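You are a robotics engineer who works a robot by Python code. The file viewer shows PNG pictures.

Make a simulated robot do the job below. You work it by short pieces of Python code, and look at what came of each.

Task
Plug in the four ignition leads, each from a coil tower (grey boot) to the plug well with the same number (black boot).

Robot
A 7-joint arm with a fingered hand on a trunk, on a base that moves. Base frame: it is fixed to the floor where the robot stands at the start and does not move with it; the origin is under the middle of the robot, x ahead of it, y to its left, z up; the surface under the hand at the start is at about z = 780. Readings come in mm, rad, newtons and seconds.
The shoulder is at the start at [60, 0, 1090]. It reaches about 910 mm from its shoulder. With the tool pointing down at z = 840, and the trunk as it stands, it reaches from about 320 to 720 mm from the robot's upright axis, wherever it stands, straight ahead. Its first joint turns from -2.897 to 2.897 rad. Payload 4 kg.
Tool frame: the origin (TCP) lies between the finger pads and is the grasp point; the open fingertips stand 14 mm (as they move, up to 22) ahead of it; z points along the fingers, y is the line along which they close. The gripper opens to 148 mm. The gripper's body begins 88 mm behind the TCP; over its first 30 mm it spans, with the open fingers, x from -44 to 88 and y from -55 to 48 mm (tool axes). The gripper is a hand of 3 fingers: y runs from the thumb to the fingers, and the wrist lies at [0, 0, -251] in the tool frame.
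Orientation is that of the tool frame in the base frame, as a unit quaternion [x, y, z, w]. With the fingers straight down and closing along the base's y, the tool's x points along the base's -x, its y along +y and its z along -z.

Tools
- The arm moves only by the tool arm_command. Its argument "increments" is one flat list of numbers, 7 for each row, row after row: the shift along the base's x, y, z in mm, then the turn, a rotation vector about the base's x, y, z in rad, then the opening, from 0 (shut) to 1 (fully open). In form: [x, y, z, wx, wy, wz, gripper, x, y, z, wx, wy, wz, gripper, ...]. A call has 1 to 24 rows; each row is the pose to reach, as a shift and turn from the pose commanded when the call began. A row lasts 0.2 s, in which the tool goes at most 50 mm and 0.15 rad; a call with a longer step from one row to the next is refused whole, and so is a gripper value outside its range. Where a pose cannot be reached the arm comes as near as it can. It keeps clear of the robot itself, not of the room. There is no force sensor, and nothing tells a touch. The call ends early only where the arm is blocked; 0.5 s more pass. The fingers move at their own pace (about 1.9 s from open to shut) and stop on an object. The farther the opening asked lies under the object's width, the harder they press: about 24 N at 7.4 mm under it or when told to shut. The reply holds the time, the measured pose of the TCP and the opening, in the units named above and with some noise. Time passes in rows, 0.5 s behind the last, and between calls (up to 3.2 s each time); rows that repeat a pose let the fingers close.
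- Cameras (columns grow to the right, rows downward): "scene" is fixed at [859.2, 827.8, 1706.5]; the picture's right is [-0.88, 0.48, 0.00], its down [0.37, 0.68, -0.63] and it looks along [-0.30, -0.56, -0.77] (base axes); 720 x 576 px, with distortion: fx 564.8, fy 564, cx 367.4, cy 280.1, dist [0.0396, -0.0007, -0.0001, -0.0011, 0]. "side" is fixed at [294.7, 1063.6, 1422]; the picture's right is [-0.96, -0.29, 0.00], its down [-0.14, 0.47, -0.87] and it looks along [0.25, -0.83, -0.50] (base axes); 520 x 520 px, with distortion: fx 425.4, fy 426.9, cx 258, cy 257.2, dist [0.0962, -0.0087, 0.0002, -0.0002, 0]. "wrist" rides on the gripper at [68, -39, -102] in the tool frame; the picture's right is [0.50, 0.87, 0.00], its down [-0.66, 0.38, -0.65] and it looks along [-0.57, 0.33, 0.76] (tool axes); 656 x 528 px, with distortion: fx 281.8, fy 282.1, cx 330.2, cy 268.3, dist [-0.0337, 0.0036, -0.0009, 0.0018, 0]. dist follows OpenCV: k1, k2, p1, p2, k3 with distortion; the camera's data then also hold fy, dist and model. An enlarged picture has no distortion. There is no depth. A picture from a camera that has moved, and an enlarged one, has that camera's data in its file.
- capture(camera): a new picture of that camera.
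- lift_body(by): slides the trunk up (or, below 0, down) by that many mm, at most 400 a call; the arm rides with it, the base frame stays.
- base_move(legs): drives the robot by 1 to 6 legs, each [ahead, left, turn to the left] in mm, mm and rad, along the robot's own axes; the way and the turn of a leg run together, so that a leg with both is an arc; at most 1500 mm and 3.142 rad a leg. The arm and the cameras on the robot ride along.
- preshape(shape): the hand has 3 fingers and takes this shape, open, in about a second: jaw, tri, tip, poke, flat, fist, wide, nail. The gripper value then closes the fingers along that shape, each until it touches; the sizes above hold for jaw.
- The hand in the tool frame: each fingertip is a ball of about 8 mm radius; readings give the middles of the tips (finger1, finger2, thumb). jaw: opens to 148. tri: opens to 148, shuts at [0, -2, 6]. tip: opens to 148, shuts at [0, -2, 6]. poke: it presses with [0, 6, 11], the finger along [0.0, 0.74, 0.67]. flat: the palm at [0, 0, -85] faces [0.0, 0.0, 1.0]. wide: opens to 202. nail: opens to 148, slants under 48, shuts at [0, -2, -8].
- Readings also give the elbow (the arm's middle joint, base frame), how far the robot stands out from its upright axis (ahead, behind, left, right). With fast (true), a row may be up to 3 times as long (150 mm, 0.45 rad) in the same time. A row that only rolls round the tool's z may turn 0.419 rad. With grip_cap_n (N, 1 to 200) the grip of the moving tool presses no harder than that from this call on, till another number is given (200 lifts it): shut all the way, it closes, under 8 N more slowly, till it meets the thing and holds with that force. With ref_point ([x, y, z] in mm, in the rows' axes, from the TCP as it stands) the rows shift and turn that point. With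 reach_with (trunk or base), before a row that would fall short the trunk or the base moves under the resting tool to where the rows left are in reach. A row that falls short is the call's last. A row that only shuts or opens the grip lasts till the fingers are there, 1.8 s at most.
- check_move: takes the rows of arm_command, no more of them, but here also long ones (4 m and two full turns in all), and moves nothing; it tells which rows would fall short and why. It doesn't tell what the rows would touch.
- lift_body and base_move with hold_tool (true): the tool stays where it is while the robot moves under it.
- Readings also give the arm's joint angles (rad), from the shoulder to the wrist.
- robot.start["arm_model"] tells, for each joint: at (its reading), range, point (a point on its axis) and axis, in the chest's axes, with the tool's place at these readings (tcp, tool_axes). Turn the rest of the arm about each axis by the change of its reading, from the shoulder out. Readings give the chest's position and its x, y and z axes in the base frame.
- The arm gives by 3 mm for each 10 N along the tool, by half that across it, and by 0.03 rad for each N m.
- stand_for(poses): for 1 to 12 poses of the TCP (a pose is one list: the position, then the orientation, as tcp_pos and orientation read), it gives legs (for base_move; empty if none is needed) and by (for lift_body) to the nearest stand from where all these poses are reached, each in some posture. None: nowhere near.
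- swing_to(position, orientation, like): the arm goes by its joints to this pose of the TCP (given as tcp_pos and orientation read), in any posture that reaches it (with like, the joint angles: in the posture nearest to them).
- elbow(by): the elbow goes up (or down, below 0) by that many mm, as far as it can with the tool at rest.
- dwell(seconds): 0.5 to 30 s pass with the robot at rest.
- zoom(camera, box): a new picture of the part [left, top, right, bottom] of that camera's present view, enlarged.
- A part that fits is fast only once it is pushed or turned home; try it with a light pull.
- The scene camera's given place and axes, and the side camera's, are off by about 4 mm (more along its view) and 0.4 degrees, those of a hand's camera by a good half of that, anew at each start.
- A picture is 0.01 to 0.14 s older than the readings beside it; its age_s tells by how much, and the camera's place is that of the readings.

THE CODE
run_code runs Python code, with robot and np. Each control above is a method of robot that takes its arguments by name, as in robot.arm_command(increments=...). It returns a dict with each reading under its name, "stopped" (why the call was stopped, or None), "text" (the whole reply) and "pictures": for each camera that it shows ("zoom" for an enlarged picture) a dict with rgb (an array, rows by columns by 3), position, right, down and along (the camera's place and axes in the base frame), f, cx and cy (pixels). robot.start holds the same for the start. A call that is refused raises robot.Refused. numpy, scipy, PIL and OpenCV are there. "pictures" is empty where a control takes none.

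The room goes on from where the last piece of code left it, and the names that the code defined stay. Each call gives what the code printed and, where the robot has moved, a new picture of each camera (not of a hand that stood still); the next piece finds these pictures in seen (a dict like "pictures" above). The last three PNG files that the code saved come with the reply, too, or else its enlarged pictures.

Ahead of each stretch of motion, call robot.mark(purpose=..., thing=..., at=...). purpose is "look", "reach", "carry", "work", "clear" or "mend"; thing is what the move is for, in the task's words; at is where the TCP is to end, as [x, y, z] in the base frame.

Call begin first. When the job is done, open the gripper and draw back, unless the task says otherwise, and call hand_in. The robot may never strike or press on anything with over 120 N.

Request:
begin()

```text
The code runs in /workdir/runs/start0.
clock: 0.0
tcp_pos: [339.4, 197.9, 1225.0]
orientation: [-0.001, 1.0, 0.0, 0.0]
width: 148.2
shape: jaw
fingertips: [[71.2, 41.1, 6.3], [-70.6, 40.8, 6.2], [0.0, -81.9, 5.9]]
joint angles: [-0.77, -0.047, -0.145, 1.583, -0.007, 1.606, -0.948]
elbow: [78.1, 11.7, 1430.2]
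trunk travel left (down, up): [-525.0, 65.0]
robot x, y, heading: [0.7, -4.4, -0.001]
stands out: [422.0, 285.0, 332.0, 261.0]
chest position: [1.1, 0.3, 1089.9]
chest axes: [[1.0, 0.0, 0.0], [0.0, 1.0, -0.0001], [0.0, 0.0001, 1.0]]
at 0 s; pictures: scene, wrist, side
```

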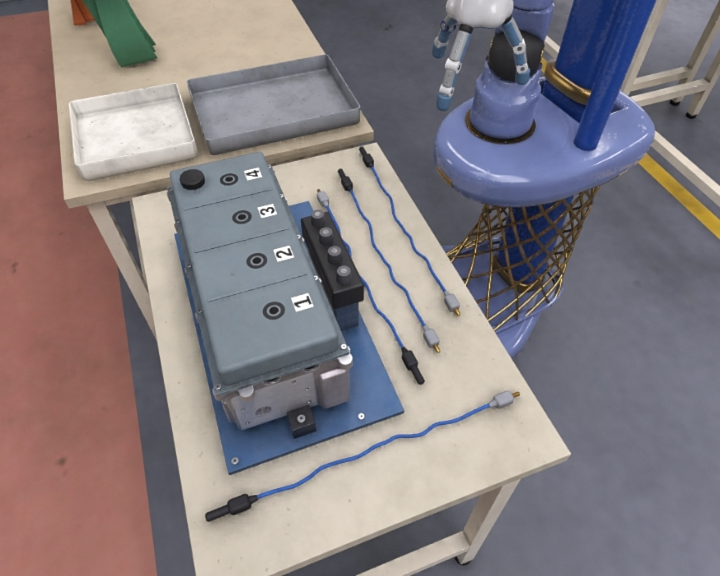

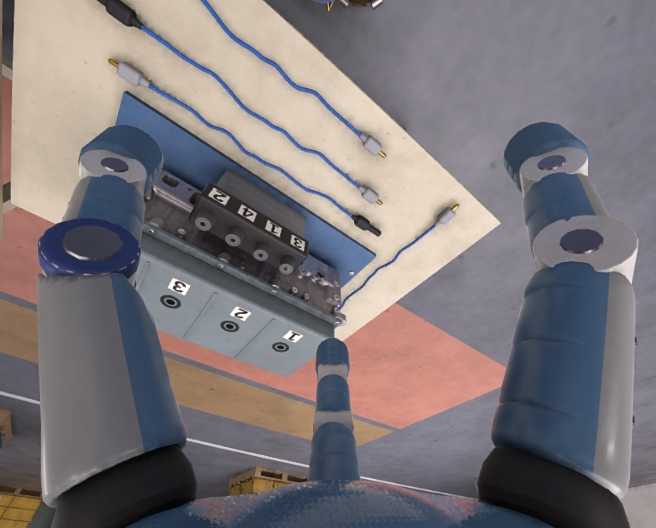

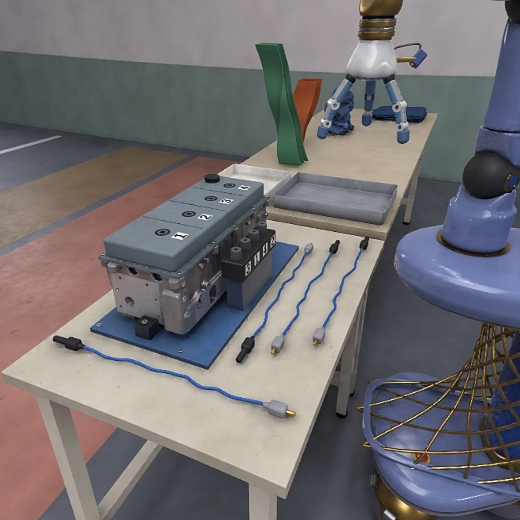

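```python
import numpy as np, cv2, json
from PIL import Image
print(robot.start.keys())
for k,v in robot.start.items():
    if k not in('pictures','text'): print(k, v)
for c,p in robot.start['pictures'].items():
    print(c,{k:(v if k!='rgb' else v.shape) for k,v in p.items()})
r=robot.zoom(camera='scene',box=[280,180,400,340])
print({k:(v if k!='rgb' else v.shape) for k,v in r['pictures']['zoom'].items()})
r2=robot.zoom(camera='side',box=[200,210,300,320])
r3=robot.zoom(camera='wrist',box=[170,160,330,300])
```

```text
dict_keys(['stopped', 'text', 'clock', 'tcp_pos', 'orientation', 'width', 'shape', 'fingertips', 'joint angles', 'elbow', 'trunk travel left (down, up)', 'robot x, y, heading', 'stands out', 'chest position', 'chest axes', 'pictures', 'arm_model'])
stopped None
clock 0.0
tcp_pos [339.4, 197.9, 1225.0]
orientation [-0.001, 1.0, 0.0, 0.0]
width 148.2
shape jaw
fingertips [[71.2, 41.1, 6.3], [-70.6, 40.8, 6.2], [0.0, -81.9, 5.9]]
joint angles [-0.77, -0.047, -0.145, 1.583, -0.007, 1.606, -0.948]
elbow [78.1, 11.7, 1430.2]
trunk travel left (down, up) [-525.0, 65.0]
robot x, y, heading [0.7, -4.4, -0.001]
stands out [422.0, 285.0, 332.0, 261.0]
chest position [1.1, 0.3, 1089.9]
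chest axes [[1.0, 0.0, 0.0], [0.0, 1.0, -0.0001], [0.0, 0.0001, 1.0]]
arm_model {'at': [-0.77004, -0.04782, -0.14521, 1.58284, -0.00733, 1.60553, -0.94702], 'range': [[-2.86234, 2.86234], [-1.46608, 2.05949], [-2.56563, 2.56563], [0.03491, 2.56563], [-2.86234, 2.86234], [-2.00713, 2.00713], [-3.00197, 3.00197]], 'point': [[60.0, -0.1, -161.7], [60.0, -0.1, 0.2], [56.5, -3.5, 101.1], [78.0, 10.0, 338.1], [161.0, 69.5, 378.3], [339.3, 198.1, 386.0], [339.3, 198.1, 316.0]], 'axis': [[0.0, 0.0001, -1.0], [-0.6962, 0.7178, 0.0001], [-0.0343, -0.0334, 0.9989], [-0.5852, 0.8109, 0.007], [0.8105, 0.5846, 0.0353], [-0.585, 0.8111, -0.0004], [0.0007, 0.0001, -1.0]], 'slides': [False, False, False, False, False, False, False], 'tcp': [339.4, 198.1, 135.4], 'tool_axes': [[-1.0, -0.001, -0.0007], [-0.001, 1.0, 0.0001], [0.0007, 0.0001, -1.0]]}
scene {'position': array([ 859.2,  827.8, 1706.5]), 'right': array([-0.8796,  0.4757,  0.    ]), 'down': array([ 0.3678,  0.6802, -0.6341]), 'along': array([-0.3016, -0.5578, -0.7732]), 'f': 564.8, 'cx': 367.4, 'cy': 280.1, 'fy': 564.0, 'dist': array([ 0.0396, -0.0007, -0.0001, -0.0011,  0.    ]), 'model': 'radial', 'age_s': 0.106, 'rgb': (576, 720, 3)}
wrist {'position': array([ 268.9,  159.7, 1326.4]), 'right': array([-5.015e-01,  8.651e-01, -6.000e-04]), 'down': array([0.6543, 0.3798, 0.6539]), 'along': array([ 0.566 ,  0.3276, -0.7565]), 'f': 281.8, 'cx': 330.2, 'cy': 268.3, 'fy': 282.1, 'dist': array([-0.0337,  0.0036, -0.0009,  0.0018,  0.    ]), 'model': 'radial', 'age_s': 0.094, 'rgb': (528, 656, 3)}
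side {'position': array([ 294.7, 1063.6, 1422. ]), 'right': array([-0.958 , -0.2866,  0.    ]), 'down': array([-0.1419,  0.4744, -0.8688]), 'along': array([ 0.249 , -0.8324, -0.4951]), 'f': 425.4, 'cx': 258.0, 'cy': 257.2, 'fy': 426.9, 'dist': array([ 0.0962, -0.0087,  0.0002, -0.0002,  0.    ]), 'model': 'radial', 'age_s': 0.093, 'rgb': (520, 520, 3)}
{'position': array([ 859.2,  827.8, 1706.5]), 'right': array([-0.8796,  0.4757,  0.    ]), 'down': array([ 0.3678,  0.6802, -0.6341]), 'along': array([-0.3016, -0.5578, -0.7732]), 'f': 2042.5, 'cx': 458.7, 'cy': 361.8, 'age_s': 0.106, 'rgb': (579, 720, 3)}
at 0 s; pictures: 002_zoom.png, 003_zoom.png, 004_zoom.png
```

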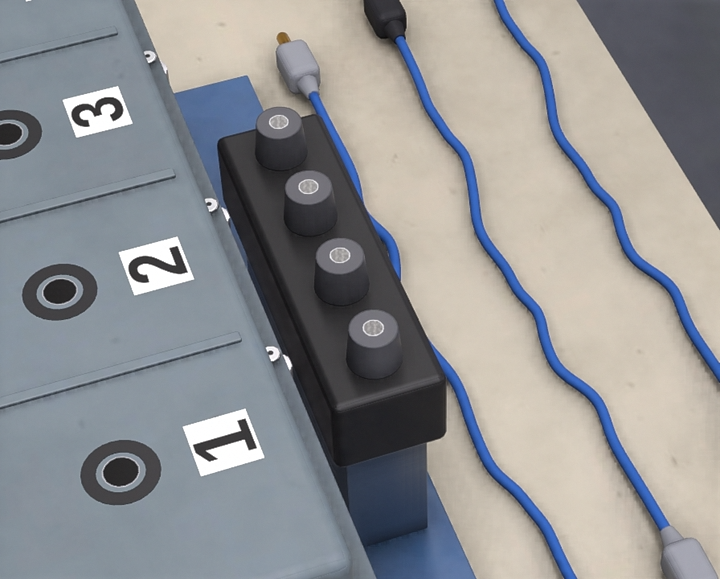

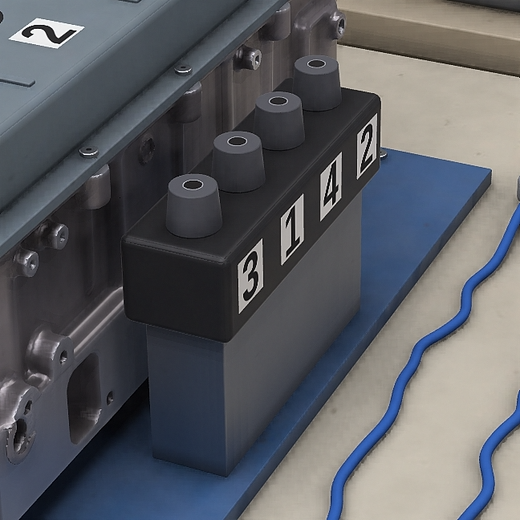

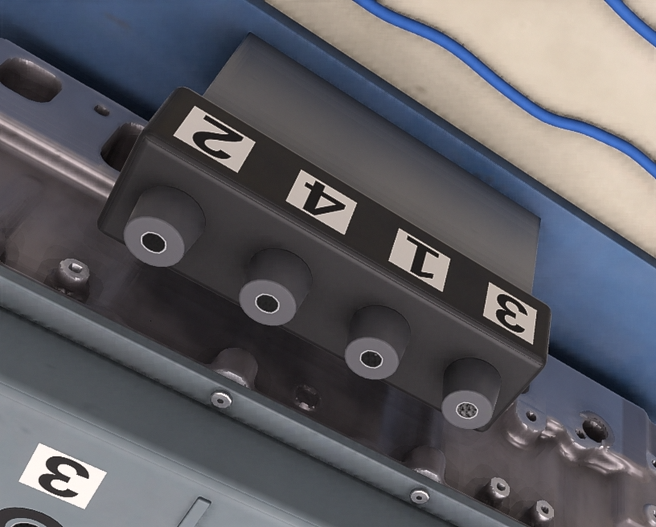

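```python
import os
Z={}
def zoom(cam,box,name=None):
    r=robot.zoom(camera=cam,box=[int(b) for b in box]); p=r['pictures']['zoom']
    if name: Z[name]=p
    return p
def save(p,fn):
    Image.fromarray(np.asarray(p['rgb'] if isinstance(p,dict) else p).astype(np.uint8)).save(fn)
def ray(p,u,v):
    fy=p.get('fy',p['f'])
    x=(u-p['cx'])/p['f']; y=(v-p['cy'])/fy
    if 'dist' in p and p['dist'] is not None:
        K=np.array([[p['f'],0,p['cx']],[0,fy,p['cy']],[0,0,1]])
        x,y=cv2.undistortPoints(np.array([[[u,v]]],float),K,np.array(p['dist'],float))[0,0]
    d=x*np.array(p['right'])+y*np.array(p['down'])+np.array(p['along'])
    return np.array(p['position'],float),d/np.linalg.norm(d)
def proj(p,X):
    X=np.atleast_2d(np.array(X,float))-p['position']
    c=np.stack([X@p['right'],X@p['down'],X@p['along']],1)
    fy=p.get('fy',p['f'])
    K=np.array([[p['f'],0,p['cx']],[0,fy,p['cy']],[0,0,1]])
    d=np.array(p['dist'],float) if 'dist' in p else np.zeros(5)
    return cv2.projectPoints(c.reshape(-1,1,3),np.zeros(3),np.zeros(3),K,d)[0].reshape(-1,2).squeeze()
def onz(p,u,v,z):
    o,d=ray(p,u,v); return o+d*(z-o[2])/d[2]
def tri(obs):
    A=np.zeros((3,3));b=np.zeros(3);R=[]
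    for p,u,v in obs:
        o,d=ray(p,u,v);M=np.eye(3)-np.outer(d,d);A+=M;b+=M@o;R.append((o,M))
    X=np.linalg.solve(A,b)
    return X,[round(float(np.linalg.norm(M@(X-o))),1) for o,M in R]
np.set_printoptions(precision=1,suppress=True)
Z['sc_coil']=r['pictures']['zoom'];Z['si_coil']=r2['pictures']['zoom'];Z['wr_coil']=r3['pictures']['zoom']
S=robot.start['pictures']
zoom('scene',[390,280,510,390],'sc_near')
zoom('scene',[300,135,400,215],'sc_far')
zoom('scene',[190,460,290,540],'sc_b4')
```

```text
at 0 s; pictures: 005_zoom.png, 006_zoom.png, 007_zoom.png
```

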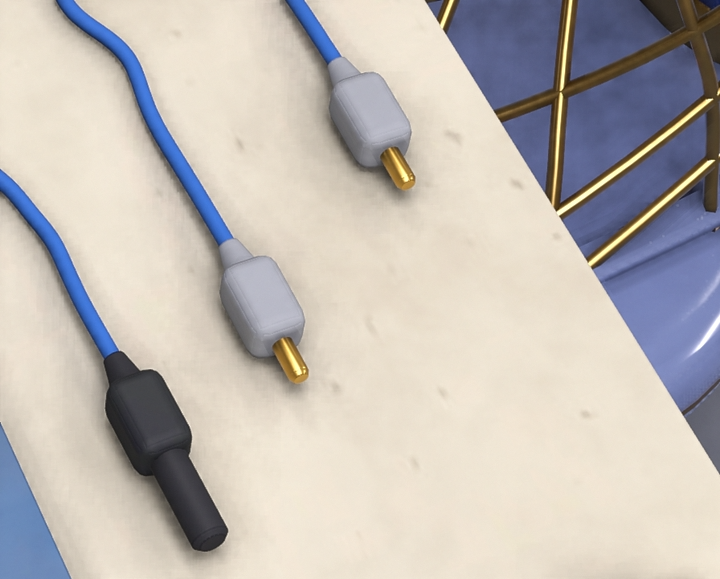

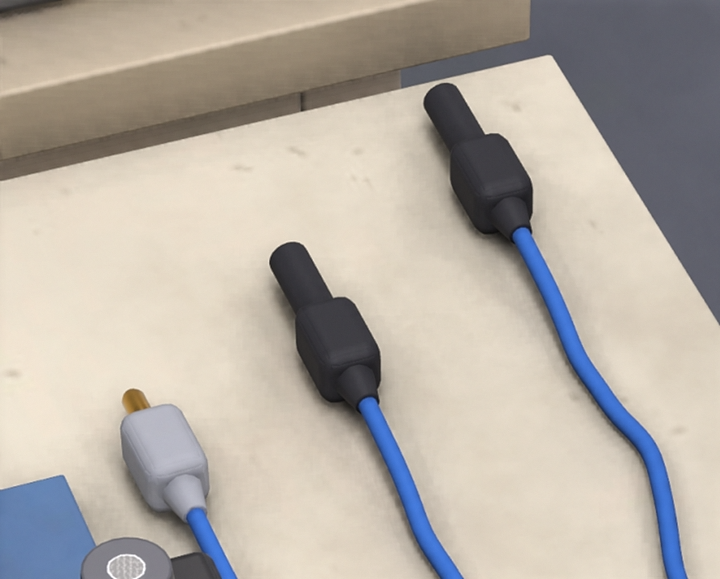

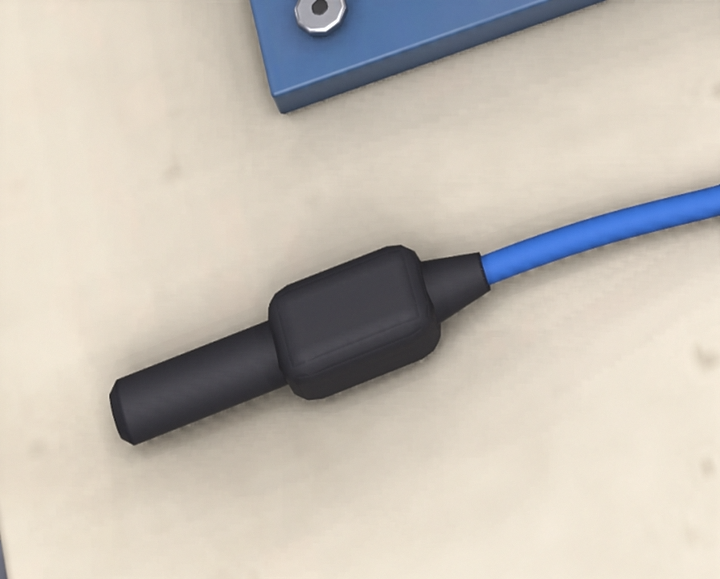

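```python
zoom('side',[230,300,330,400],'si_near')
zoom('side',[290,210,380,300],'si_far')
zoom('wrist',[330,120,470,240],'wr_near')
```

```text
at 0 s; pictures: 008_zoom.png, 009_zoom.png, 010_zoom.png
```

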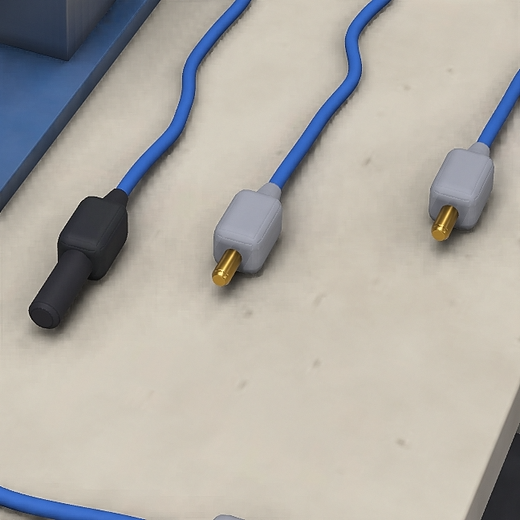

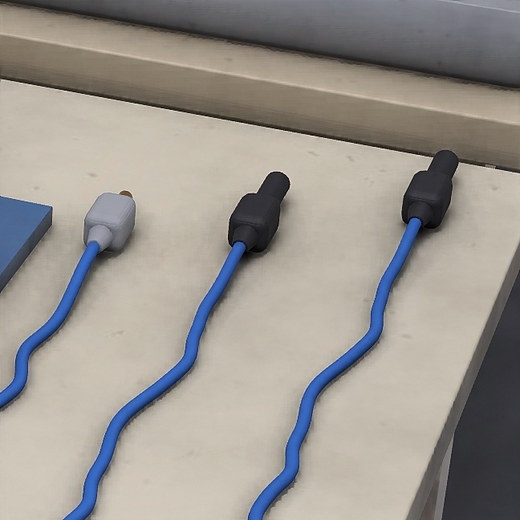

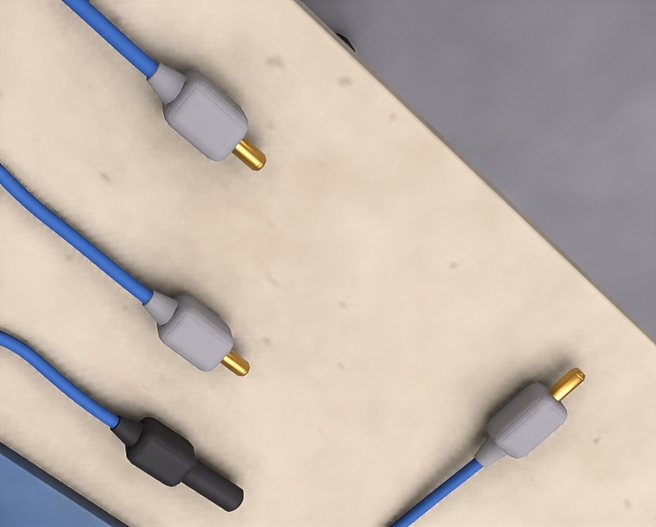

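```python
zoom('side',[230,360,320,450],'si_g4')
zoom('side',[30,300,120,390],'si_b4')
zoom('scene',[450,360,550,440],'sc_g4')
```

```text
at 0 s; pictures: 011_zoom.png, 012_zoom.png, 013_zoom.png
```

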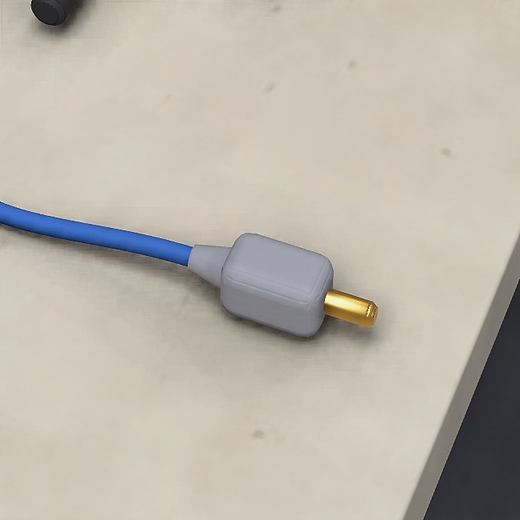

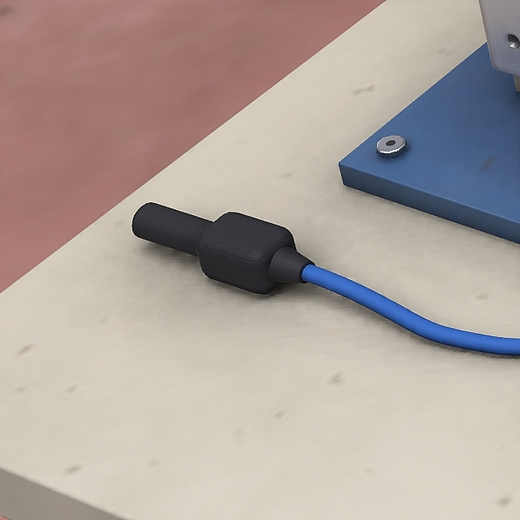

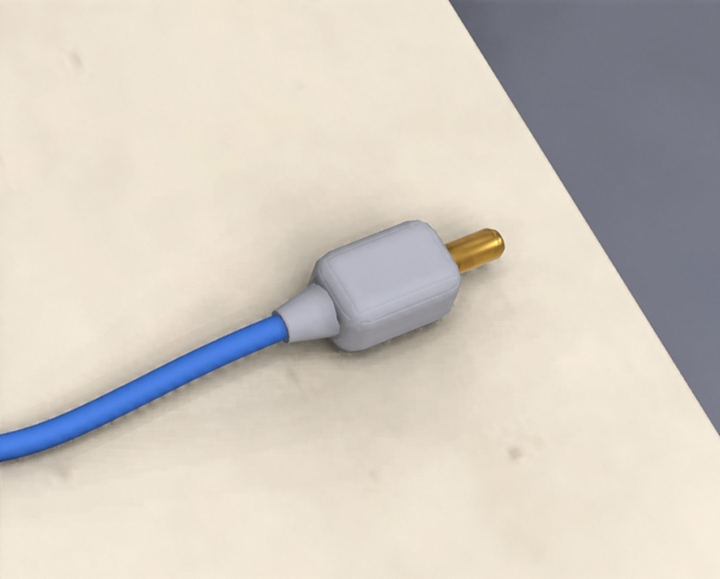

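```python
zoom('side',[140,150,260,270],'si_w')
zoom('scene',[170,160,370,330],'sc_w')
zoom('wrist',[140,250,320,380],'wr_w')
```

```text
at 0 s; pictures: 014_zoom.png, 015_zoom.png, 016_zoom.png
```

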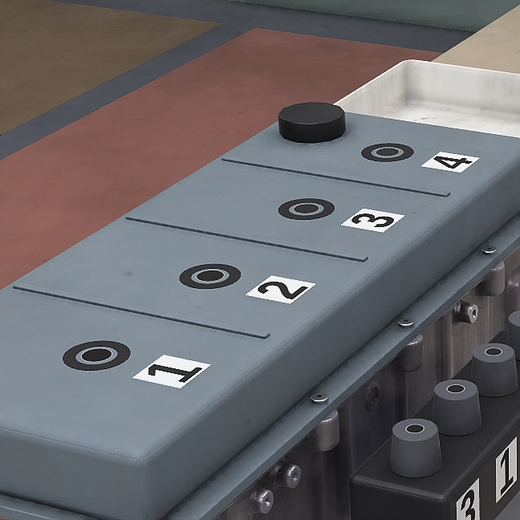

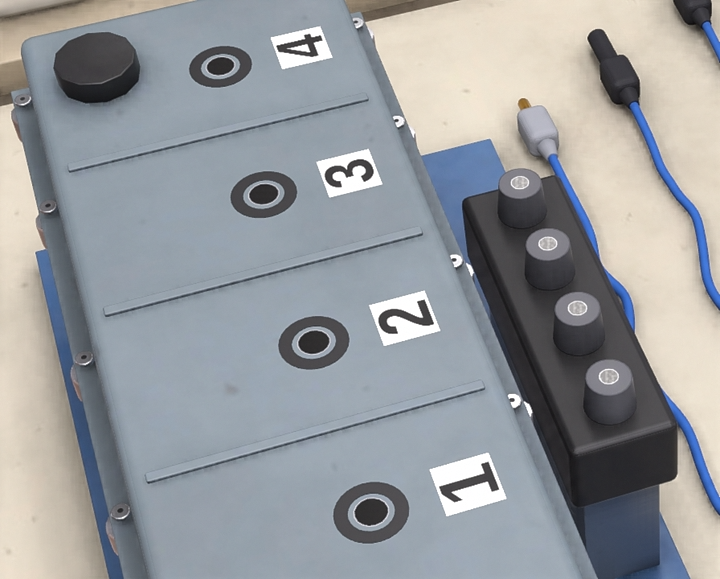

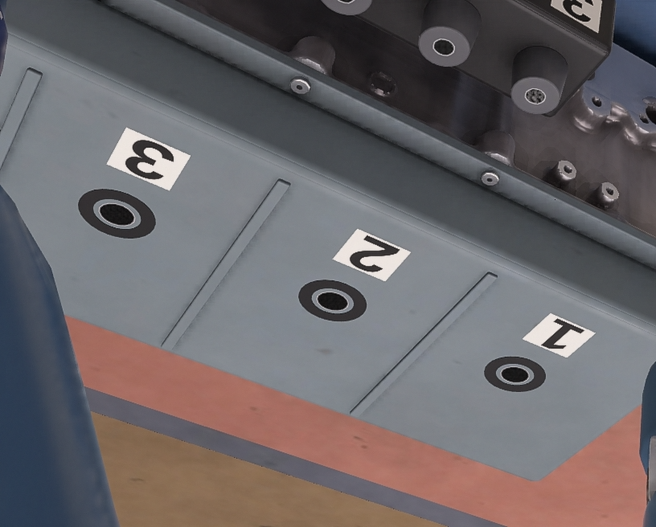

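```python
OBS={
'T3':[('sc_coil',373,327.5),('si_coil',192.5,184.5),('wr_coil',467,410)],
'T1':[('sc_coil',340,255),('si_coil',237,141),('wr_coil',371,358.5)],
'T4':[('sc_coil',308.7,186.6),('si_coil',278.3,100.6),('wr_coil',267,302.7)],
'T2':[('sc_coil',278.6,121.7),('si_coil',316.6,63.3),('wr_coil',153.5,242.4)],
'W1':[('sc_w',371,511.7),('si_w',96.3,355),('wr_w',515,374)],
'W2':[('sc_w',313.6,342.3),('si_w',209.5,275.7),('wr_w',332.6,300.3)],
'W3':[('sc_w',263.7,194),('si_w',306,208.6),('wr_w',117,213.6)],
'W4':[('sc_w',220.3,66.4),('si_w',387,152)],
'Ab_tip':[('sc_near',210,539),('si_near',44,315),('wr_near',235,499)],
'Ab_root':[('sc_near',114,356),('si_near',121,191),('wr_near',117,422)],
'Bg_tip':[('sc_near',299,376),('si_near',220,279),('wr_near',245,370)],
'Bg_root':[('sc_near',227,242),('si_near',274,186),('wr_near',148,298)],
'Cg_tip':[('sc_near',407,184),('si_near',439,234),('wr_near',261,164)],
'Cg_root':[('sc_near',335,61),('si_near',482,145),('wr_near',152,70)],
'Dg_tip':[('sc_g4',499,241),('si_g4',374,315),('wr_near',580,373)],
'Dg_root':[('sc_g4',280,327),('si_g4',191,257),('wr_near',479,461)],
'Db_tip':[('sc_b4',119,412),('si_b4',139,219)],
'Db_root':[('sc_b4',485,271),('si_b4',307,272)],
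'Ag_root':[('sc_far',195,513),('si_far',94,245)],
'Bb_root':[('sc_far',367,402),('si_far',240,246)],
'Cb_root':[('sc_far',521,233),('si_far',415,221)],
'Bb_tip':[('sc_far',286,254),('si_far',279,181)],
'Cb_tip':[('sc_far',440,95),('si_far',447,159)],
'Ag_tip':[('sc_far',132,395),('si_far',126,195)],
}
P={}
for k,o in OBS.items():
    X,e=tri([(Z[n],u,v) for n,u,v in o]);P[k]=X;print(k,X,e)
zoom('wrist',[80,0,180,100],'wr_far')
```

```text
T3 [590.6 251.9 953.8] [5.0, 1.5, 3.9]
T1 [584.1 201.8 953.7] [4.7, 1.6, 3.5]
T4 [577.6 151.7 953.6] [4.5, 1.6, 3.4]
T2 [571.2 101.6 953.6] [4.6, 1.7, 3.2]
W1 [ 739.3  313.5 1006.3] [5.4, 2.6, 3.6]
W2 [ 725.7  206.  1006.1] [5.1, 2.5, 3.1]
W3 [ 711.9   98.2 1006.1] [5.0, 2.7, 2.7]
W4 [ 699.2  -14.4 1003.2] [3.3, 3.3]
Ab_tip [526.8 431.4 791.8] [5.8, 0.5, 5.4]
Ab_root [518.7 352.3 793.8] [5.7, 0.1, 5.6]
Bg_tip [463.9 390.7 792.2] [5.7, 0.8, 5.4]
Bg_root [456.3 329.2 793.6] [5.6, 0.5, 5.2]
Cg_tip [381.8 337.8 792.3] [5.1, 0.8, 5.2]
Cg_root [373.7 275.8 793.5] [5.0, 0.6, 5.2]
Dg_tip [383.9 531.8 792.5] [5.0, 0.5, 5.2]
Dg_root [445.5 525.3 791.8] [5.4, 0.5, 5.4]
Db_tip [949.1 465.8 782.3] [2.4, 2.4]
Db_root [867.7 474.4 782.2] [1.4, 1.4]
Ag_root [479.7 -73.9 789.5] [2.3, 2.3]
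Bb_root [405.6 -95.2 789.3] [2.3, 2.3]
Cb_root [ 319.4 -145.5  791.5] [2.0, 2.0]
Bb_tip [ 395.5 -176.   789.4] [2.4, 2.4]
Cb_tip [ 308.2 -226.6  791. ] [2.3, 2.3]
Ag_tip [ 473.6 -135.   789.7] [2.6, 2.6]
at 0 s; pictures: 017_zoom.png
```

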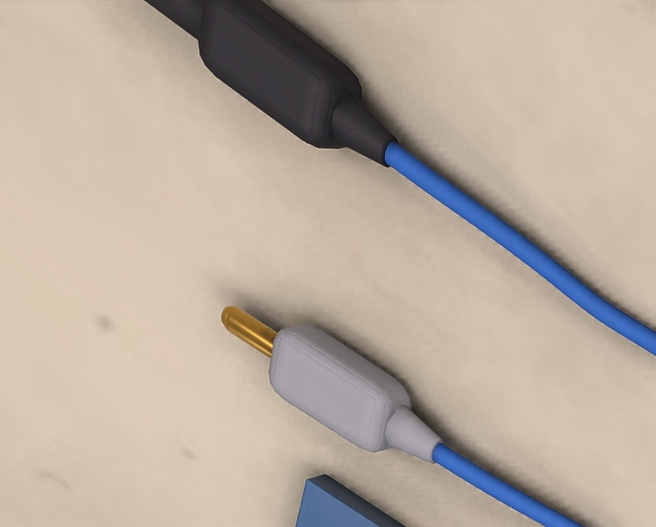

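```python
Z['wr_far']=robot.zoom(camera='wrist',box=[80,0,180,100])['pictures']['zoom']
zoom('side',[305,10,445,150],'si_hand')
zoom('scene',[410,0,560,120],'sc_hand')
help(robot.arm_command)
print([m for m in dir(robot) if not m.startswith('_')])
```

```text
Help on function call in module __main__:

call(**given)

['Refused', 'start']
at 0 s; pictures: 018_zoom.png, 019_zoom.png, 020_zoom.png
```

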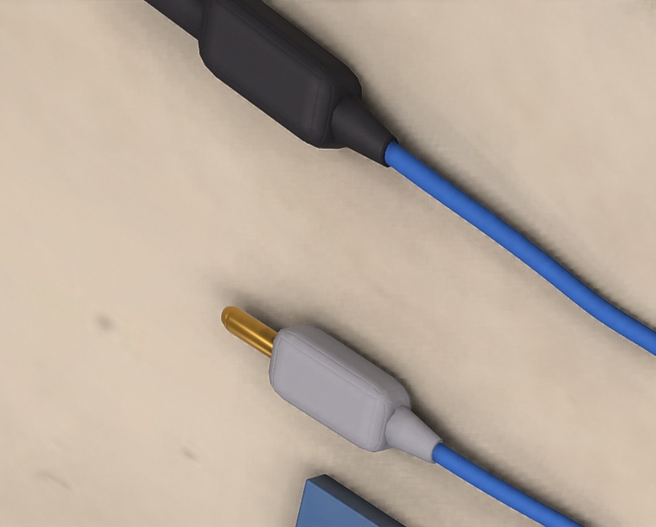

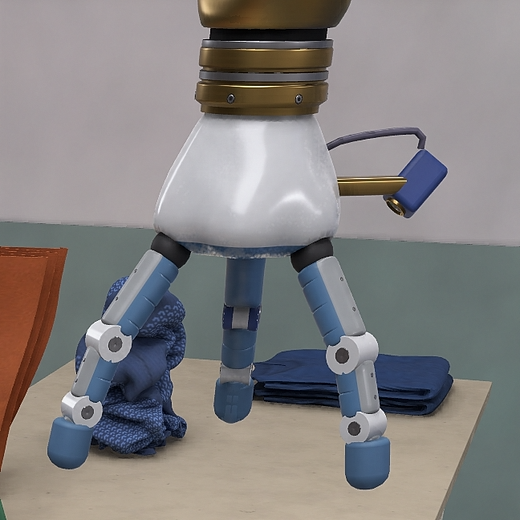

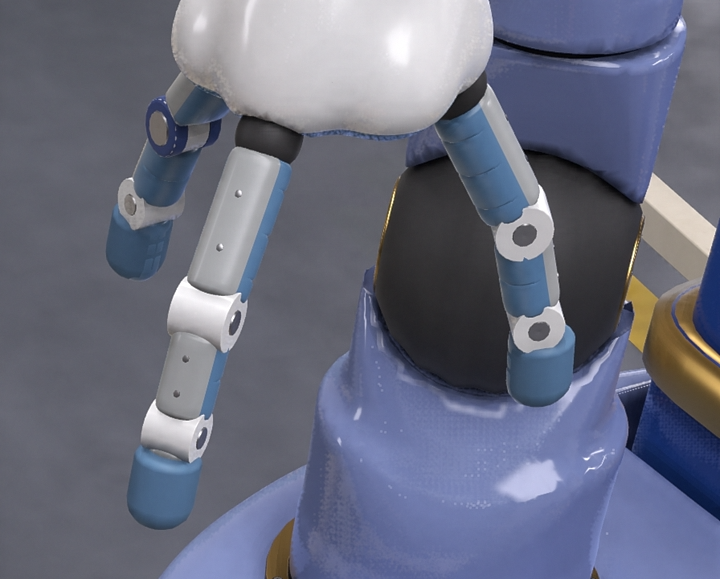

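```python
from scipy.spatial.transform import Rotation as Rot
from scipy.optimize import least_squares
OBS['Ag_root'].append(('wr_far',437,452)); OBS['Bb_root'].append(('wr_far',391,153)); OBS['Ag_tip'].append(('wr_far',226,316))
def adj(p,c):
    q=dict(p);R=Rot.from_rotvec(c[3:]).as_matrix()
    q['position']=np.array(p['position'])+c[:3]
    for k in('right','down','along'): q[k]=R@np.array(p[k])
    return q
names=list(OBS)
def res(x):
    C={'sc':x[0:6],'si':x[6:12],'wr':x[12:18]}
    X=x[18:].reshape(-1,3);r=[]
    for k,s,a in(('sc',3,0.005),('si',3,0.005),('wr',1.6,0.003)):
        r+=list(C[k][:3]/s)+list(C[k][3:]/a)
    for i,k in enumerate(names):
        for n,u,v in OBS[k]:
            o,d=ray(adj(Z[n],C[n[:2]]),u,v)
            e=np.cross(d,X[i]-o)
            r+=list(e/(0.15 if k[0] in'TW' else 0.5))
    D=dict(zip(names,X))
    for grp,s in(([k for k in names if k[0]=='T'],0.1),([k for k in names if k[0]=='W'],0.1),([k for k in names if k[0] in 'ABCD'],0.6)):
        z=np.array([D[k][2] for k in grp]);r+=list((z-z.mean())/s)
    return np.array(r)
x0=np.r_[np.zeros(18),np.array([P[k] for k in names]).ravel()]
sol=least_squares(res,x0,x_scale=np.r_[[1,1,1,.001,.001,.001]*3,np.ones(len(x0)-18)])
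CAM={'sc':sol.x[0:6],'si':sol.x[6:12],'wr':sol.x[12:18]}
for k in CAM: print(k,CAM[k][:3],np.degrees(CAM[k][3:]).round(2).tolist())
print(sol.cost)
P=dict(zip(names,sol.x[18:].reshape(-1,3)))
for k in names: print(k,P[k],tri([(adj(Z[n],CAM[n[:2]]),u,v) for n,u,v in OBS[k]])[1])
for b in ['Ag','Ab','Bg','Bb','Cg','Cb','Dg','Db']:
    d=P[b+'_tip']-P[b+'_root'];print(b,np.linalg.norm(d).round(1),np.degrees(np.arctan2(d[1],d[0])).round(1))
```

```text
sc [-3.2 -1.3  0.8] [0.42, 0.29, 0.11]
si [-3.4  2.   3.7] [0.08, -0.23, -0.17]
wr [ 1.9 -0.2 -1.3] [0.04, 0.05, -0.23]
25.259343234402635
T3 [587.2 252.8 955.3] [0.1, 0.1, 0.1]
T1 [580.5 203.  955.3] [0.1, 0.1, 0.1]
T4 [573.9 153.3 955.3] [0.1, 0.1, 0.1]
T2 [567.4 103.7 955.4] [0.1, 0.1, 0.1]
W1 [ 735.8  313.4 1007.2] [0.1, 0.1, 0.1]
W2 [ 721.7  206.6 1007.2] [0.0, 0.1, 0.0]
W3 [ 707.5   99.7 1007.2] [0.0, 0.0, 0.0]
W4 [ 693.6   -5.1 1007.2] [0.0, 0.0]
Ab_tip [524.2 432.8 794. ] [0.2, 0.3, 0.3]
Ab_root [516.  353.7 795.2] [0.7, 0.8, 0.7]
Bg_tip [461.4 392.3 794.3] [0.3, 0.2, 0.2]
Bg_root [453.7 330.9 795.1] [0.5, 0.4, 0.3]
Cg_tip [379.4 339.9 794.3] [0.1, 0.1, 0.1]
Cg_root [371.2 277.8 795. ] [0.4, 0.3, 0.3]
Dg_tip [381.9 533.5 794.5] [0.6, 0.1, 0.5]
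Dg_root [443.4 526.8 794. ] [0.4, 0.3, 0.3]
Db_tip [939.8 475.3 794.7] [0.5, 0.5]
Db_root [859.4 483.6 794.4] [0.2, 0.2]
Ag_root [475.4 -62.8 794.8] [0.2, 0.1, 0.3]
Bb_root [401.9 -83.9 794.6] [0.5, 0.2, 0.3]
Cb_root [ 315.7 -136.3  794.8] [0.0, 0.0]
Bb_tip [ 391.8 -164.5  794.3] [0.0, 0.0]
Cb_tip [ 304.6 -216.5  794.5] [0.1, 0.1]
Ag_tip [ 469.4 -124.2  794.5] [0.2, 0.1, 0.3]
Ag 61.7 -95.6
Ab 79.5 84.0
Bg 61.9 82.8
Bb 81.3 -97.2
Cg 62.6 82.4
Cb 80.9 -97.9
Dg 61.9 173.8
Db 80.8 -5.9
at 0 s; pictures: none, as the robot has not moved
```

```python
def ZA(n): return adj(Z[n],CAM[n[:2]])
def sph(n=200):
    i=np.arange(n)+.5;ph=np.arccos(1-2*i/n);th=np.pi*(1+5**.5)*i
    return np.c_[np.cos(th)*np.sin(ph),np.sin(th)*np.sin(ph),np.cos(ph)]
SP=sph(300)
def rbox(L,W,H,r):
    return SP*r+np.sign(SP)*np.array([L/2-r,W/2-r,H/2-r])
def cyl(x0,x1,r0,r1,n=32):
    a=np.linspace(0,2*np.pi,n,endpoint=False)
    return np.r_[np.c_[np.full(n,x0),r0*np.cos(a),r0*np.sin(a)],np.c_[np.full(n,x1),r1*np.cos(a),r1*np.sin(a)]]
G=dict(L=32,W=24,H=22,r=4,pin=17,pr=4,cone=13,c0=7.5,c1=4.3)
B=dict(L=34,W=24,H=22,r=4,pin=34,pr=7.5,cone=13,c0=7.5,c1=4.3)
def parts(m):
    L=m['L']
    return [rbox(L,m['W'],m['H'],m['r']),np.r_[cyl(L/2,L/2+m['pin']-1.2,m['pr'],m['pr']),cyl(L/2+m['pin'],L/2+m['pin'],m['pr']-1.2,m['pr']-1.2)],cyl(-L/2,-L/2-m['cone'],m['c0'],m['c1'])]
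def hulls(p,m,c,R):
    return [cv2.convexHull(proj(p,c+pt@R.T).astype(np.float32)).reshape(-1,2) for pt in parts(m)]
def overlay(p,m,c,R,img=None,col=(255,0,0)):
    img=np.ascontiguousarray(p['rgb']).copy() if img is None else img
    for h in hulls(p,m,c,R): cv2.polylines(img,[(h*16).round().astype(np.int32)],True,col,1,cv2.LINE_AA,4)
    return img
def pose0(b):
    m=G if b[1]=='g' else B
    d=P[b+'_tip']-P[b+'_root'];d[2]=0;d/=np.linalg.norm(d)
    c=P[b+'_root']+d*(m['cone']+m['L']/2);c[2]=794.5
    R=np.c_[d,np.cross([0,0,1],d),[0,0,1]]
    return m,c,R
ims=[overlay(ZA('sc_g4'),*pose0('Dg'))[150:420,200:560],overlay(ZA('si_g4'),*pose0('Dg'))[150:420,100:460]]
ims2=[overlay(ZA('sc_b4'),*pose0('Db'))[200:470,100:500],overlay(ZA('si_b4'),*pose0('Db'))[100:370,60:380]]
save(cv2.resize(np.vstack([np.hstack(ims),np.hstack(ims2)]),None,fx=1.6,fy=1.6,interpolation=cv2.INTER_CUBIC),'a.png')
im=overlay(ZA('wr_near'),*pose0('Dg'))
for b in('Ab','Bg','Cg'): im=overlay(ZA('wr_near'),*pose0(b),img=im)
save(cv2.resize(im,None,fx=1.6,fy=1.6,interpolation=cv2.INTER_CUBIC),'b.png')
```

```text
at 0 s; pictures: a.png, b.png
```

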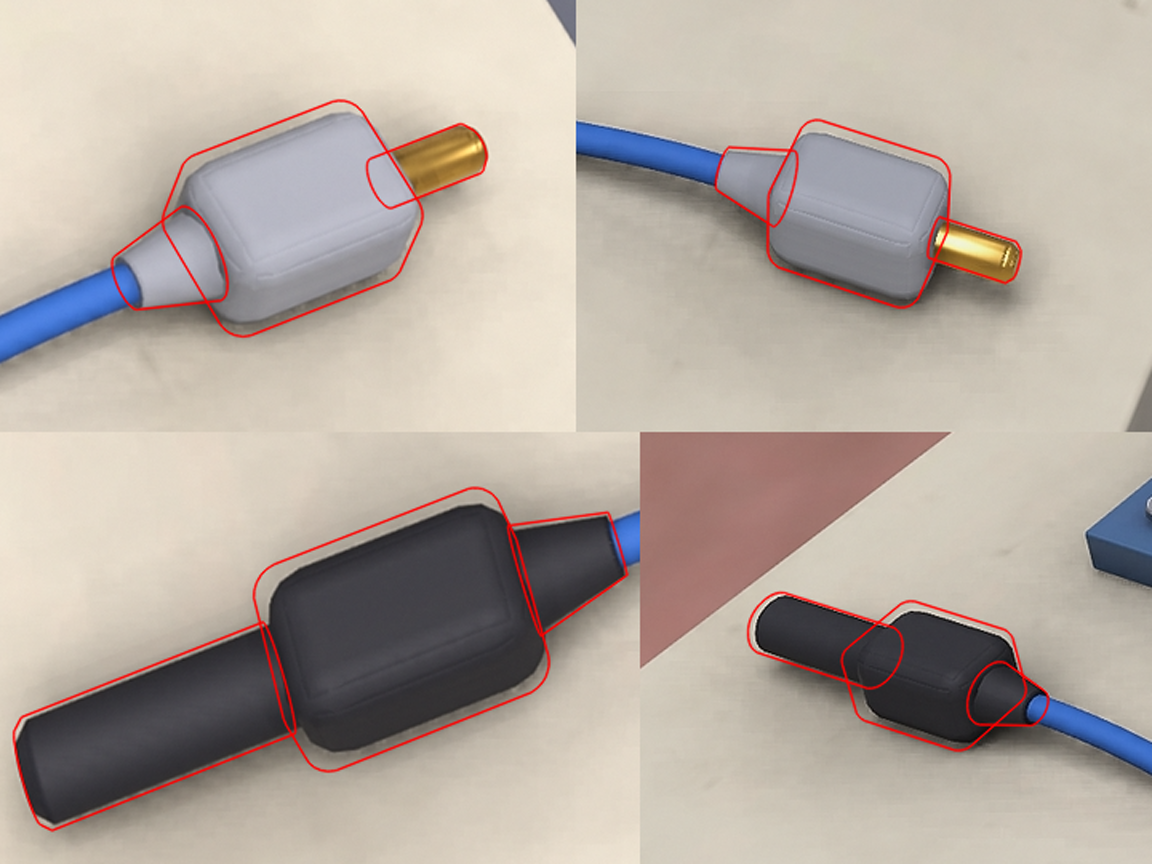

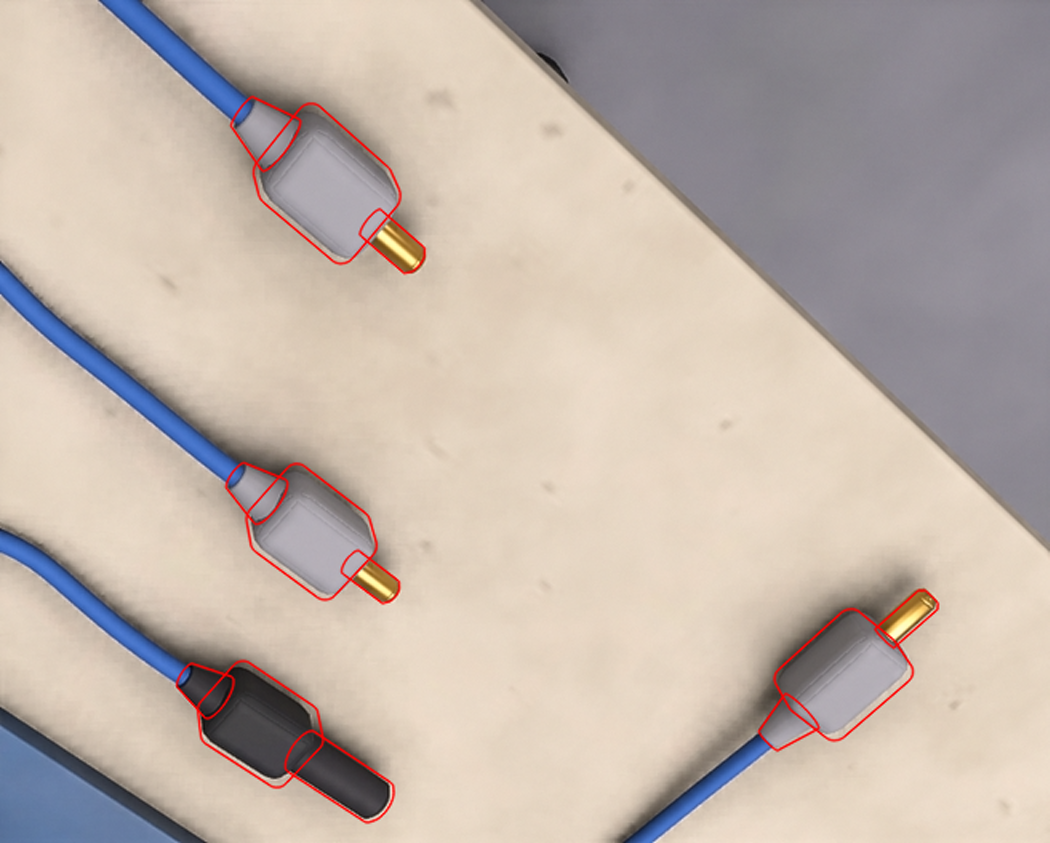

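```python
from scipy.ndimage import map_coordinates, gaussian_filter
def sil(p,m,c,R,step=4,use=(0,1,2)):
    H=hulls(p,m,c,R);out=[]
    for i,h in enumerate(H):
        if i not in use: continue
        cen=h.mean(0);e=np.roll(h,-1,0)-h;l=np.linalg.norm(e,axis=1);cs=np.r_[0,np.cumsum(l)]
        for s in np.arange(0,cs[-1],step):
            j=min(np.searchsorted(cs,s,side='right')-1,len(h)-1)
            q=h[j]+e[j]*(s-cs[j])/max(l[j],1e-9);n=np.array([e[j][1],-e[j][0]])/max(l[j],1e-9)
            if n@(q-cen)<0:n=-n
            if any(cv2.pointPolygonTest(H[k],(float(q[0]),float(q[1])),True)>-2 for k in range(3) if k!=i): continue
            out.append((i,q,n))
    return out
def edges(p,m,c,R,rng,mask=None,step=4,use=(0,1,2),thr=4):
    if '_g' not in p: p['_g']=gaussian_filter(np.asarray(p['rgb'],float),(.8,.8,0))
    im=p['_g'];out=[];t=np.arange(-rng,rng+.01,.25)
    for i,q,n in sil(p,m,c,R,step,use):
        if not(3<q[0]<im.shape[1]-3 and 3<q[1]<im.shape[0]-3): continue
        if mask is not None and mask(q): continue
        pts=q+t[:,None]*n
        v=np.stack([map_coordinates(im[...,k],[pts[:,1],pts[:,0]],order=1,mode='nearest') for k in range(3)],1)
        g=np.linalg.norm(np.gradient(v,.25,axis=0),axis=1)
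        j=np.argmax(g*np.exp(-(t/rng)**2*.7))
        if g[j]>thr and 0<j<len(t)-1: out.append((i,pts[j],n))
    return out
def eres(p,m,c,R,E):
    if not E: return np.zeros(0)
    H=[proj(p,c+pt@R.T) for pt in parts(m)]
    I=np.array([e[0] for e in E]);Q=np.array([e[1] for e in E]);N=np.array([e[2] for e in E]);r=np.zeros(len(E))
    for i in range(3):
        s=I==i
        if s.any(): r[s]=(H[i]@N[s].T).max(0)-(Q[s]*N[s]).sum(1)
    return r*((c-p['position'])@p['along'])/p['f']
VIEWS={'Ag':['sc_far','si_far','wr_far'],'Ab':['sc_near','si_near','wr_near'],'Bg':['sc_near','si_near','wr_near'],'Bb':['sc_far','si_far','wr_far'],'Cg':['sc_near','si_near','wr_near'],'Cb':['sc_far','si_far'],'Dg':['sc_g4','si_g4','wr_near'],'Db':['sc_b4','si_b4']}
ZZ={n:ZA(n) for n in Z}
G.update(L=31,W=21,H=21,r=4.5,pr=3.6,c0=7,c1=4);B.update(L=32,W=21,H=21,r=4.5,pr=7,c0=7,c1=4)
POSE={b:pose0(b)[1:] for b in VIEWS}
keys=['L','W','H','r','pin','pr','cone','c0','c1']
for m,bs in((G,['Ag','Bg','Cg','Dg']),(B,['Ab','Bb','Cb','Db'])):
    for rng in(7,4,3):
        E={(b,v):edges(ZZ[v],m,*POSE[b],rng) for b in bs for v in VIEWS[b]}
        def un(x):
            mm=dict(zip(keys,x[:9]));ps={b:(POSE[b][0]+x[9+4*i:12+4*i],Rot.from_rotvec([0,0,x[12+4*i]/30]).as_matrix()@POSE[b][1]) for i,b in enumerate(bs)};return mm,ps
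        def f(x):
            mm,ps=un(x);return np.concatenate([eres(ZZ[v],mm,*ps[b],e) for (b,v),e in E.items()])
        s=least_squares(f,np.r_[[m[k] for k in keys],np.zeros(16)],loss='soft_l1',f_scale=.2,diff_step=None,max_nfev=15,jac=lambda x:np.stack([(f(x+.02*e)-f(x-.02*e))/.04 for e in np.eye(len(x))],1))
        mm,ps=un(s.x);m.update(mm);POSE.update(ps)
    print({k:round(float(v),1) for k,v in m.items()},np.median(abs(s.fun)))
for b in POSE: print(b,POSE[b][0],np.degrees(np.arctan2(POSE[b][1][1,0],POSE[b][1][0,0])).round(1))
ims=[overlay(ZZ['sc_g4'],G,*POSE['Dg'])[150:420,200:560],overlay(ZZ['si_g4'],G,*POSE['Dg'])[150:420,100:460]]
ims2=[overlay(ZZ['sc_b4'],B,*POSE['Db'])[200:470,100:500],overlay(ZZ['si_b4'],B,*POSE['Db'])[100:370,60:380]]
save(cv2.resize(np.vstack([np.hstack(ims),np.hstack(ims2)]),None,fx=1.6,fy=1.6,interpolation=cv2.INTER_CUBIC),'a.png')
```

```text
{'L': 33.9, 'W': 22.2, 'H': 21.4, 'r': 6.3, 'pin': 15.9, 'pr': 3.9, 'cone': 11.9, 'c0': -2.8, 'c1': 4.0} 0.10852338711774095
{'L': 33.7, 'W': 21.8, 'H': 21.9, 'r': 5.9, 'pin': 34.4, 'pr': 7.0, 'cone': 12.0, 'c0': 0.8, 'c1': 4.2} 0.07083881330513514
Ag [472.6 -91.9 794.2] -95.6
Ab [519.5 382.8 793.9] 84.5
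Bg [457.5 360.5 794.4] 82.8
Bb [ 398.4 -112.6  794.1] -97.0
Cg [375.1 307.7 794.6] 82.3
Cb [ 311.8 -164.8  794.3] -97.6
Dg [414.3 529.8 794.1] 174.0
Db [888.4 480.5 794.3] -6.0
at 0 s; pictures: a.png
```

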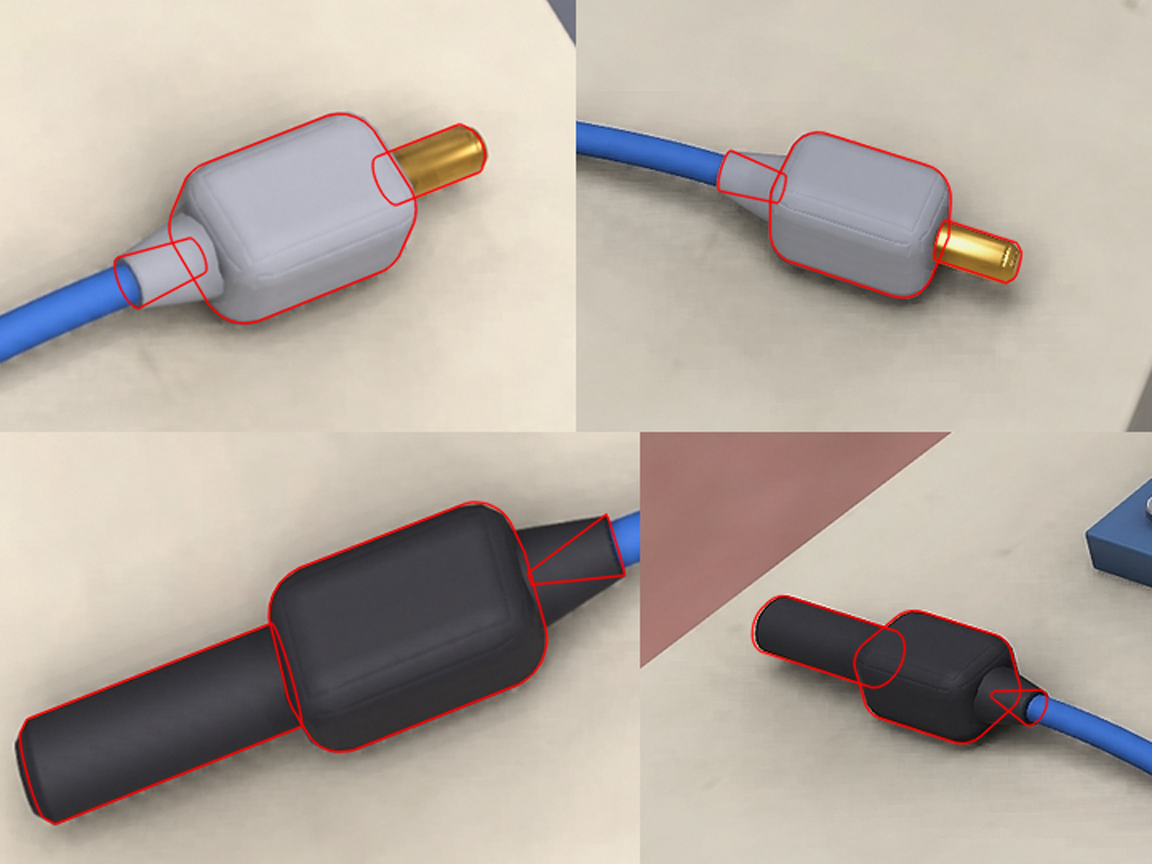

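```python
G.update(L=34,W=22,H=22,r=6,pin=16,pr=4,cone=12,c0=7,c1=4.1);B.update(L=34,W=22,H=22,r=6,pin=34.5,pr=7,cone=12,c0=7,c1=4.1)
SC=adj(S['scene'],CAM['sc']);SI=adj(S['side'],CAM['si']);WR=adj(S['wrist'],CAM['wr'])
print('table',[onz(SC,*uv,783) for uv in[(570,456),(377,143),(131,198),(200,575)]])
print('plate',tri([(ZZ['sc_b4'],279,97),(ZZ['si_b4'],339,164)]),tri([(ZZ['sc_far'],65,476),(ZZ['si_far'],52,206),(ZZ['wr_far'],309,479)]),onz(SC,403,410,795))
print('coil top', tri([(ZZ['sc_coil'],445,378),(ZZ['si_coil'],228,268),(ZZ['wr_coil'],551,365)]),tri([(ZZ['sc_coil'],334,407),(ZZ['si_coil'],124,240)]),tri([(ZZ['si_coil'],381,97),(ZZ['wr_coil'],140,135)]))
print('coil bottom',tri([(ZZ['sc_coil'],444,438),(ZZ['si_coil'],228,341),(ZZ['wr_coil'],550,308)]))
print('pedestal',tri([(ZZ['sc_coil'],427,527),(ZZ['si_coil'],225,477),(ZZ['wr_coil'],540,217)]),tri([(ZZ['si_coil'],360,310),(ZZ['wr_coil'],251,33)]))
print('cover',[onz(SC,*uv,1005) for uv in[(337,338),(217,372),(262,153),(172,170)]])
print('flange bolts',tri([(ZZ['sc_w'],514,401),(ZZ['si_w'],319,398),(ZZ['wr_w'],490,179)]),tri([(ZZ['sc_w'],455,260),(ZZ['si_w'],406,323),(ZZ['wr_w'],300,87)]))
print('tower r',np.linalg.norm(onz(ZZ['sc_coil'],373+25,327.5,955.3)-onz(ZZ['sc_coil'],373,327.5,955.3)),'hole',np.linalg.norm(onz(ZZ['sc_coil'],373+10,327.5,955.3)-onz(ZZ['sc_coil'],373,327.5,955.3)))
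print('well',[np.linalg.norm(onz(ZZ['sc_coil'],120+d,471,1007.2)-onz(ZZ['sc_coil'],120,471,1007.2)) for d in(17,22,41)])
# hand
def q2R(q): return Rot.from_quat(q).as_matrix()
T0=np.array(robot.start['tcp_pos']);R0=q2R(robot.start['orientation'])
hs,hc=ZA('si_hand'),ZA('sc_hand')
for n,a,b in[('f1 base',(312,255),(462,97)),('f1 knuckle',(352,351),(527,230)),('f1 distal',(364,425),(541,328)),('f1 tip',(367,468),(539,375)),('f2 base',(170,252),(270,138)),('f2 knuckle',(109,344),(208,313)),('f2 distal',(82,410),(177,433)),('f2 tip',(67,450),(160,498))]:
    X,e=tri([(hs,*a),(hc,*b)]);t=R0.T@(X-T0);print(n,t,np.hypot(t[0],t[1]).round(1),e)
d=(T0+[0,0,150]-hs['position'])@hs['along'];print('mm/px',d/hs['f'])
# cable length of D and B
zoom('side',[330,0,520,190]);zoom('scene',[195,330,425,520],'sc_end');zoom('side',[80,230,260,380],'si_end')
```

```text
table [array([373.2, 662.4, 783. ]), array([ 250.9, -229. ,  783. ]), array([ 867.2, -313.2,  783. ]), array([973. , 543.6, 783. ])]
plate (array([886.1, 425.8, 794.6]), [0.3, 0.3]) (array([505.2, -98.8, 794.9]), [0.3, 0.5, 0.4]) [581.9 464.3 795. ]
coil top (array([561.3, 281.1, 930.5]), [2.1, 1.9, 1.3]) (array([617.4, 269.1, 928.9]), [0.7, 0.7]) (array([536.9,  83.3, 930.5]), [1.4, 1.4])
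coil bottom (array([562.5, 279.4, 884.8]), [1.0, 1.0, 0.1])
pedestal (array([568. , 269.7, 794.9]), [0.4, 0.8, 0.4]) (array([544.3,  93. , 794.7]), [0.6, 0.6])
cover [array([ 672.3,  402.3, 1005. ]), array([ 846.2,  374. , 1005. ]), array([ 610.2,  -51.7, 1005. ]), array([ 778.4,  -81.6, 1005. ])]
flange bolts (array([640.5, 253.3, 966.4]), [0.5, 0.4, 0.6]) (array([627.1, 151.7, 966.4]), [0.4, 0.7, 0.6])
tower r 12.02157100340427 hole 4.808260786057111
well [np.float64(7.176114554352191), np.float64(9.286959920112576), np.float64(17.309098744872703)]
f1 base [ 35.9  24.1 -91.7] 43.3 [0.4, 0.4]
f1 knuckle [ 60.   38.4 -51.6] 71.2 [0.8, 0.8]
f1 distal [ 70.4  43.5 -19. ] 82.7 [1.0, 1.0]
f1 tip [75.4 42.2  0.6] 86.4 [0.0, 0.0]
f2 base [-29.9  19.3 -91.3] 35.6 [0.8, 0.8]
f2 knuckle [-54.1  32.5 -49.9] 63.1 [0.9, 0.9]
f2 distal [-64.6  39.3 -18.1] 75.6 [0.0, 0.0]
f2 tip [-70.2  42.2   1.2] 81.9 [0.2, 0.2]
mm/px 0.4711158007573513
at 0 s; pictures: 021_zoom.png, 022_zoom.png, 023_zoom.png
```

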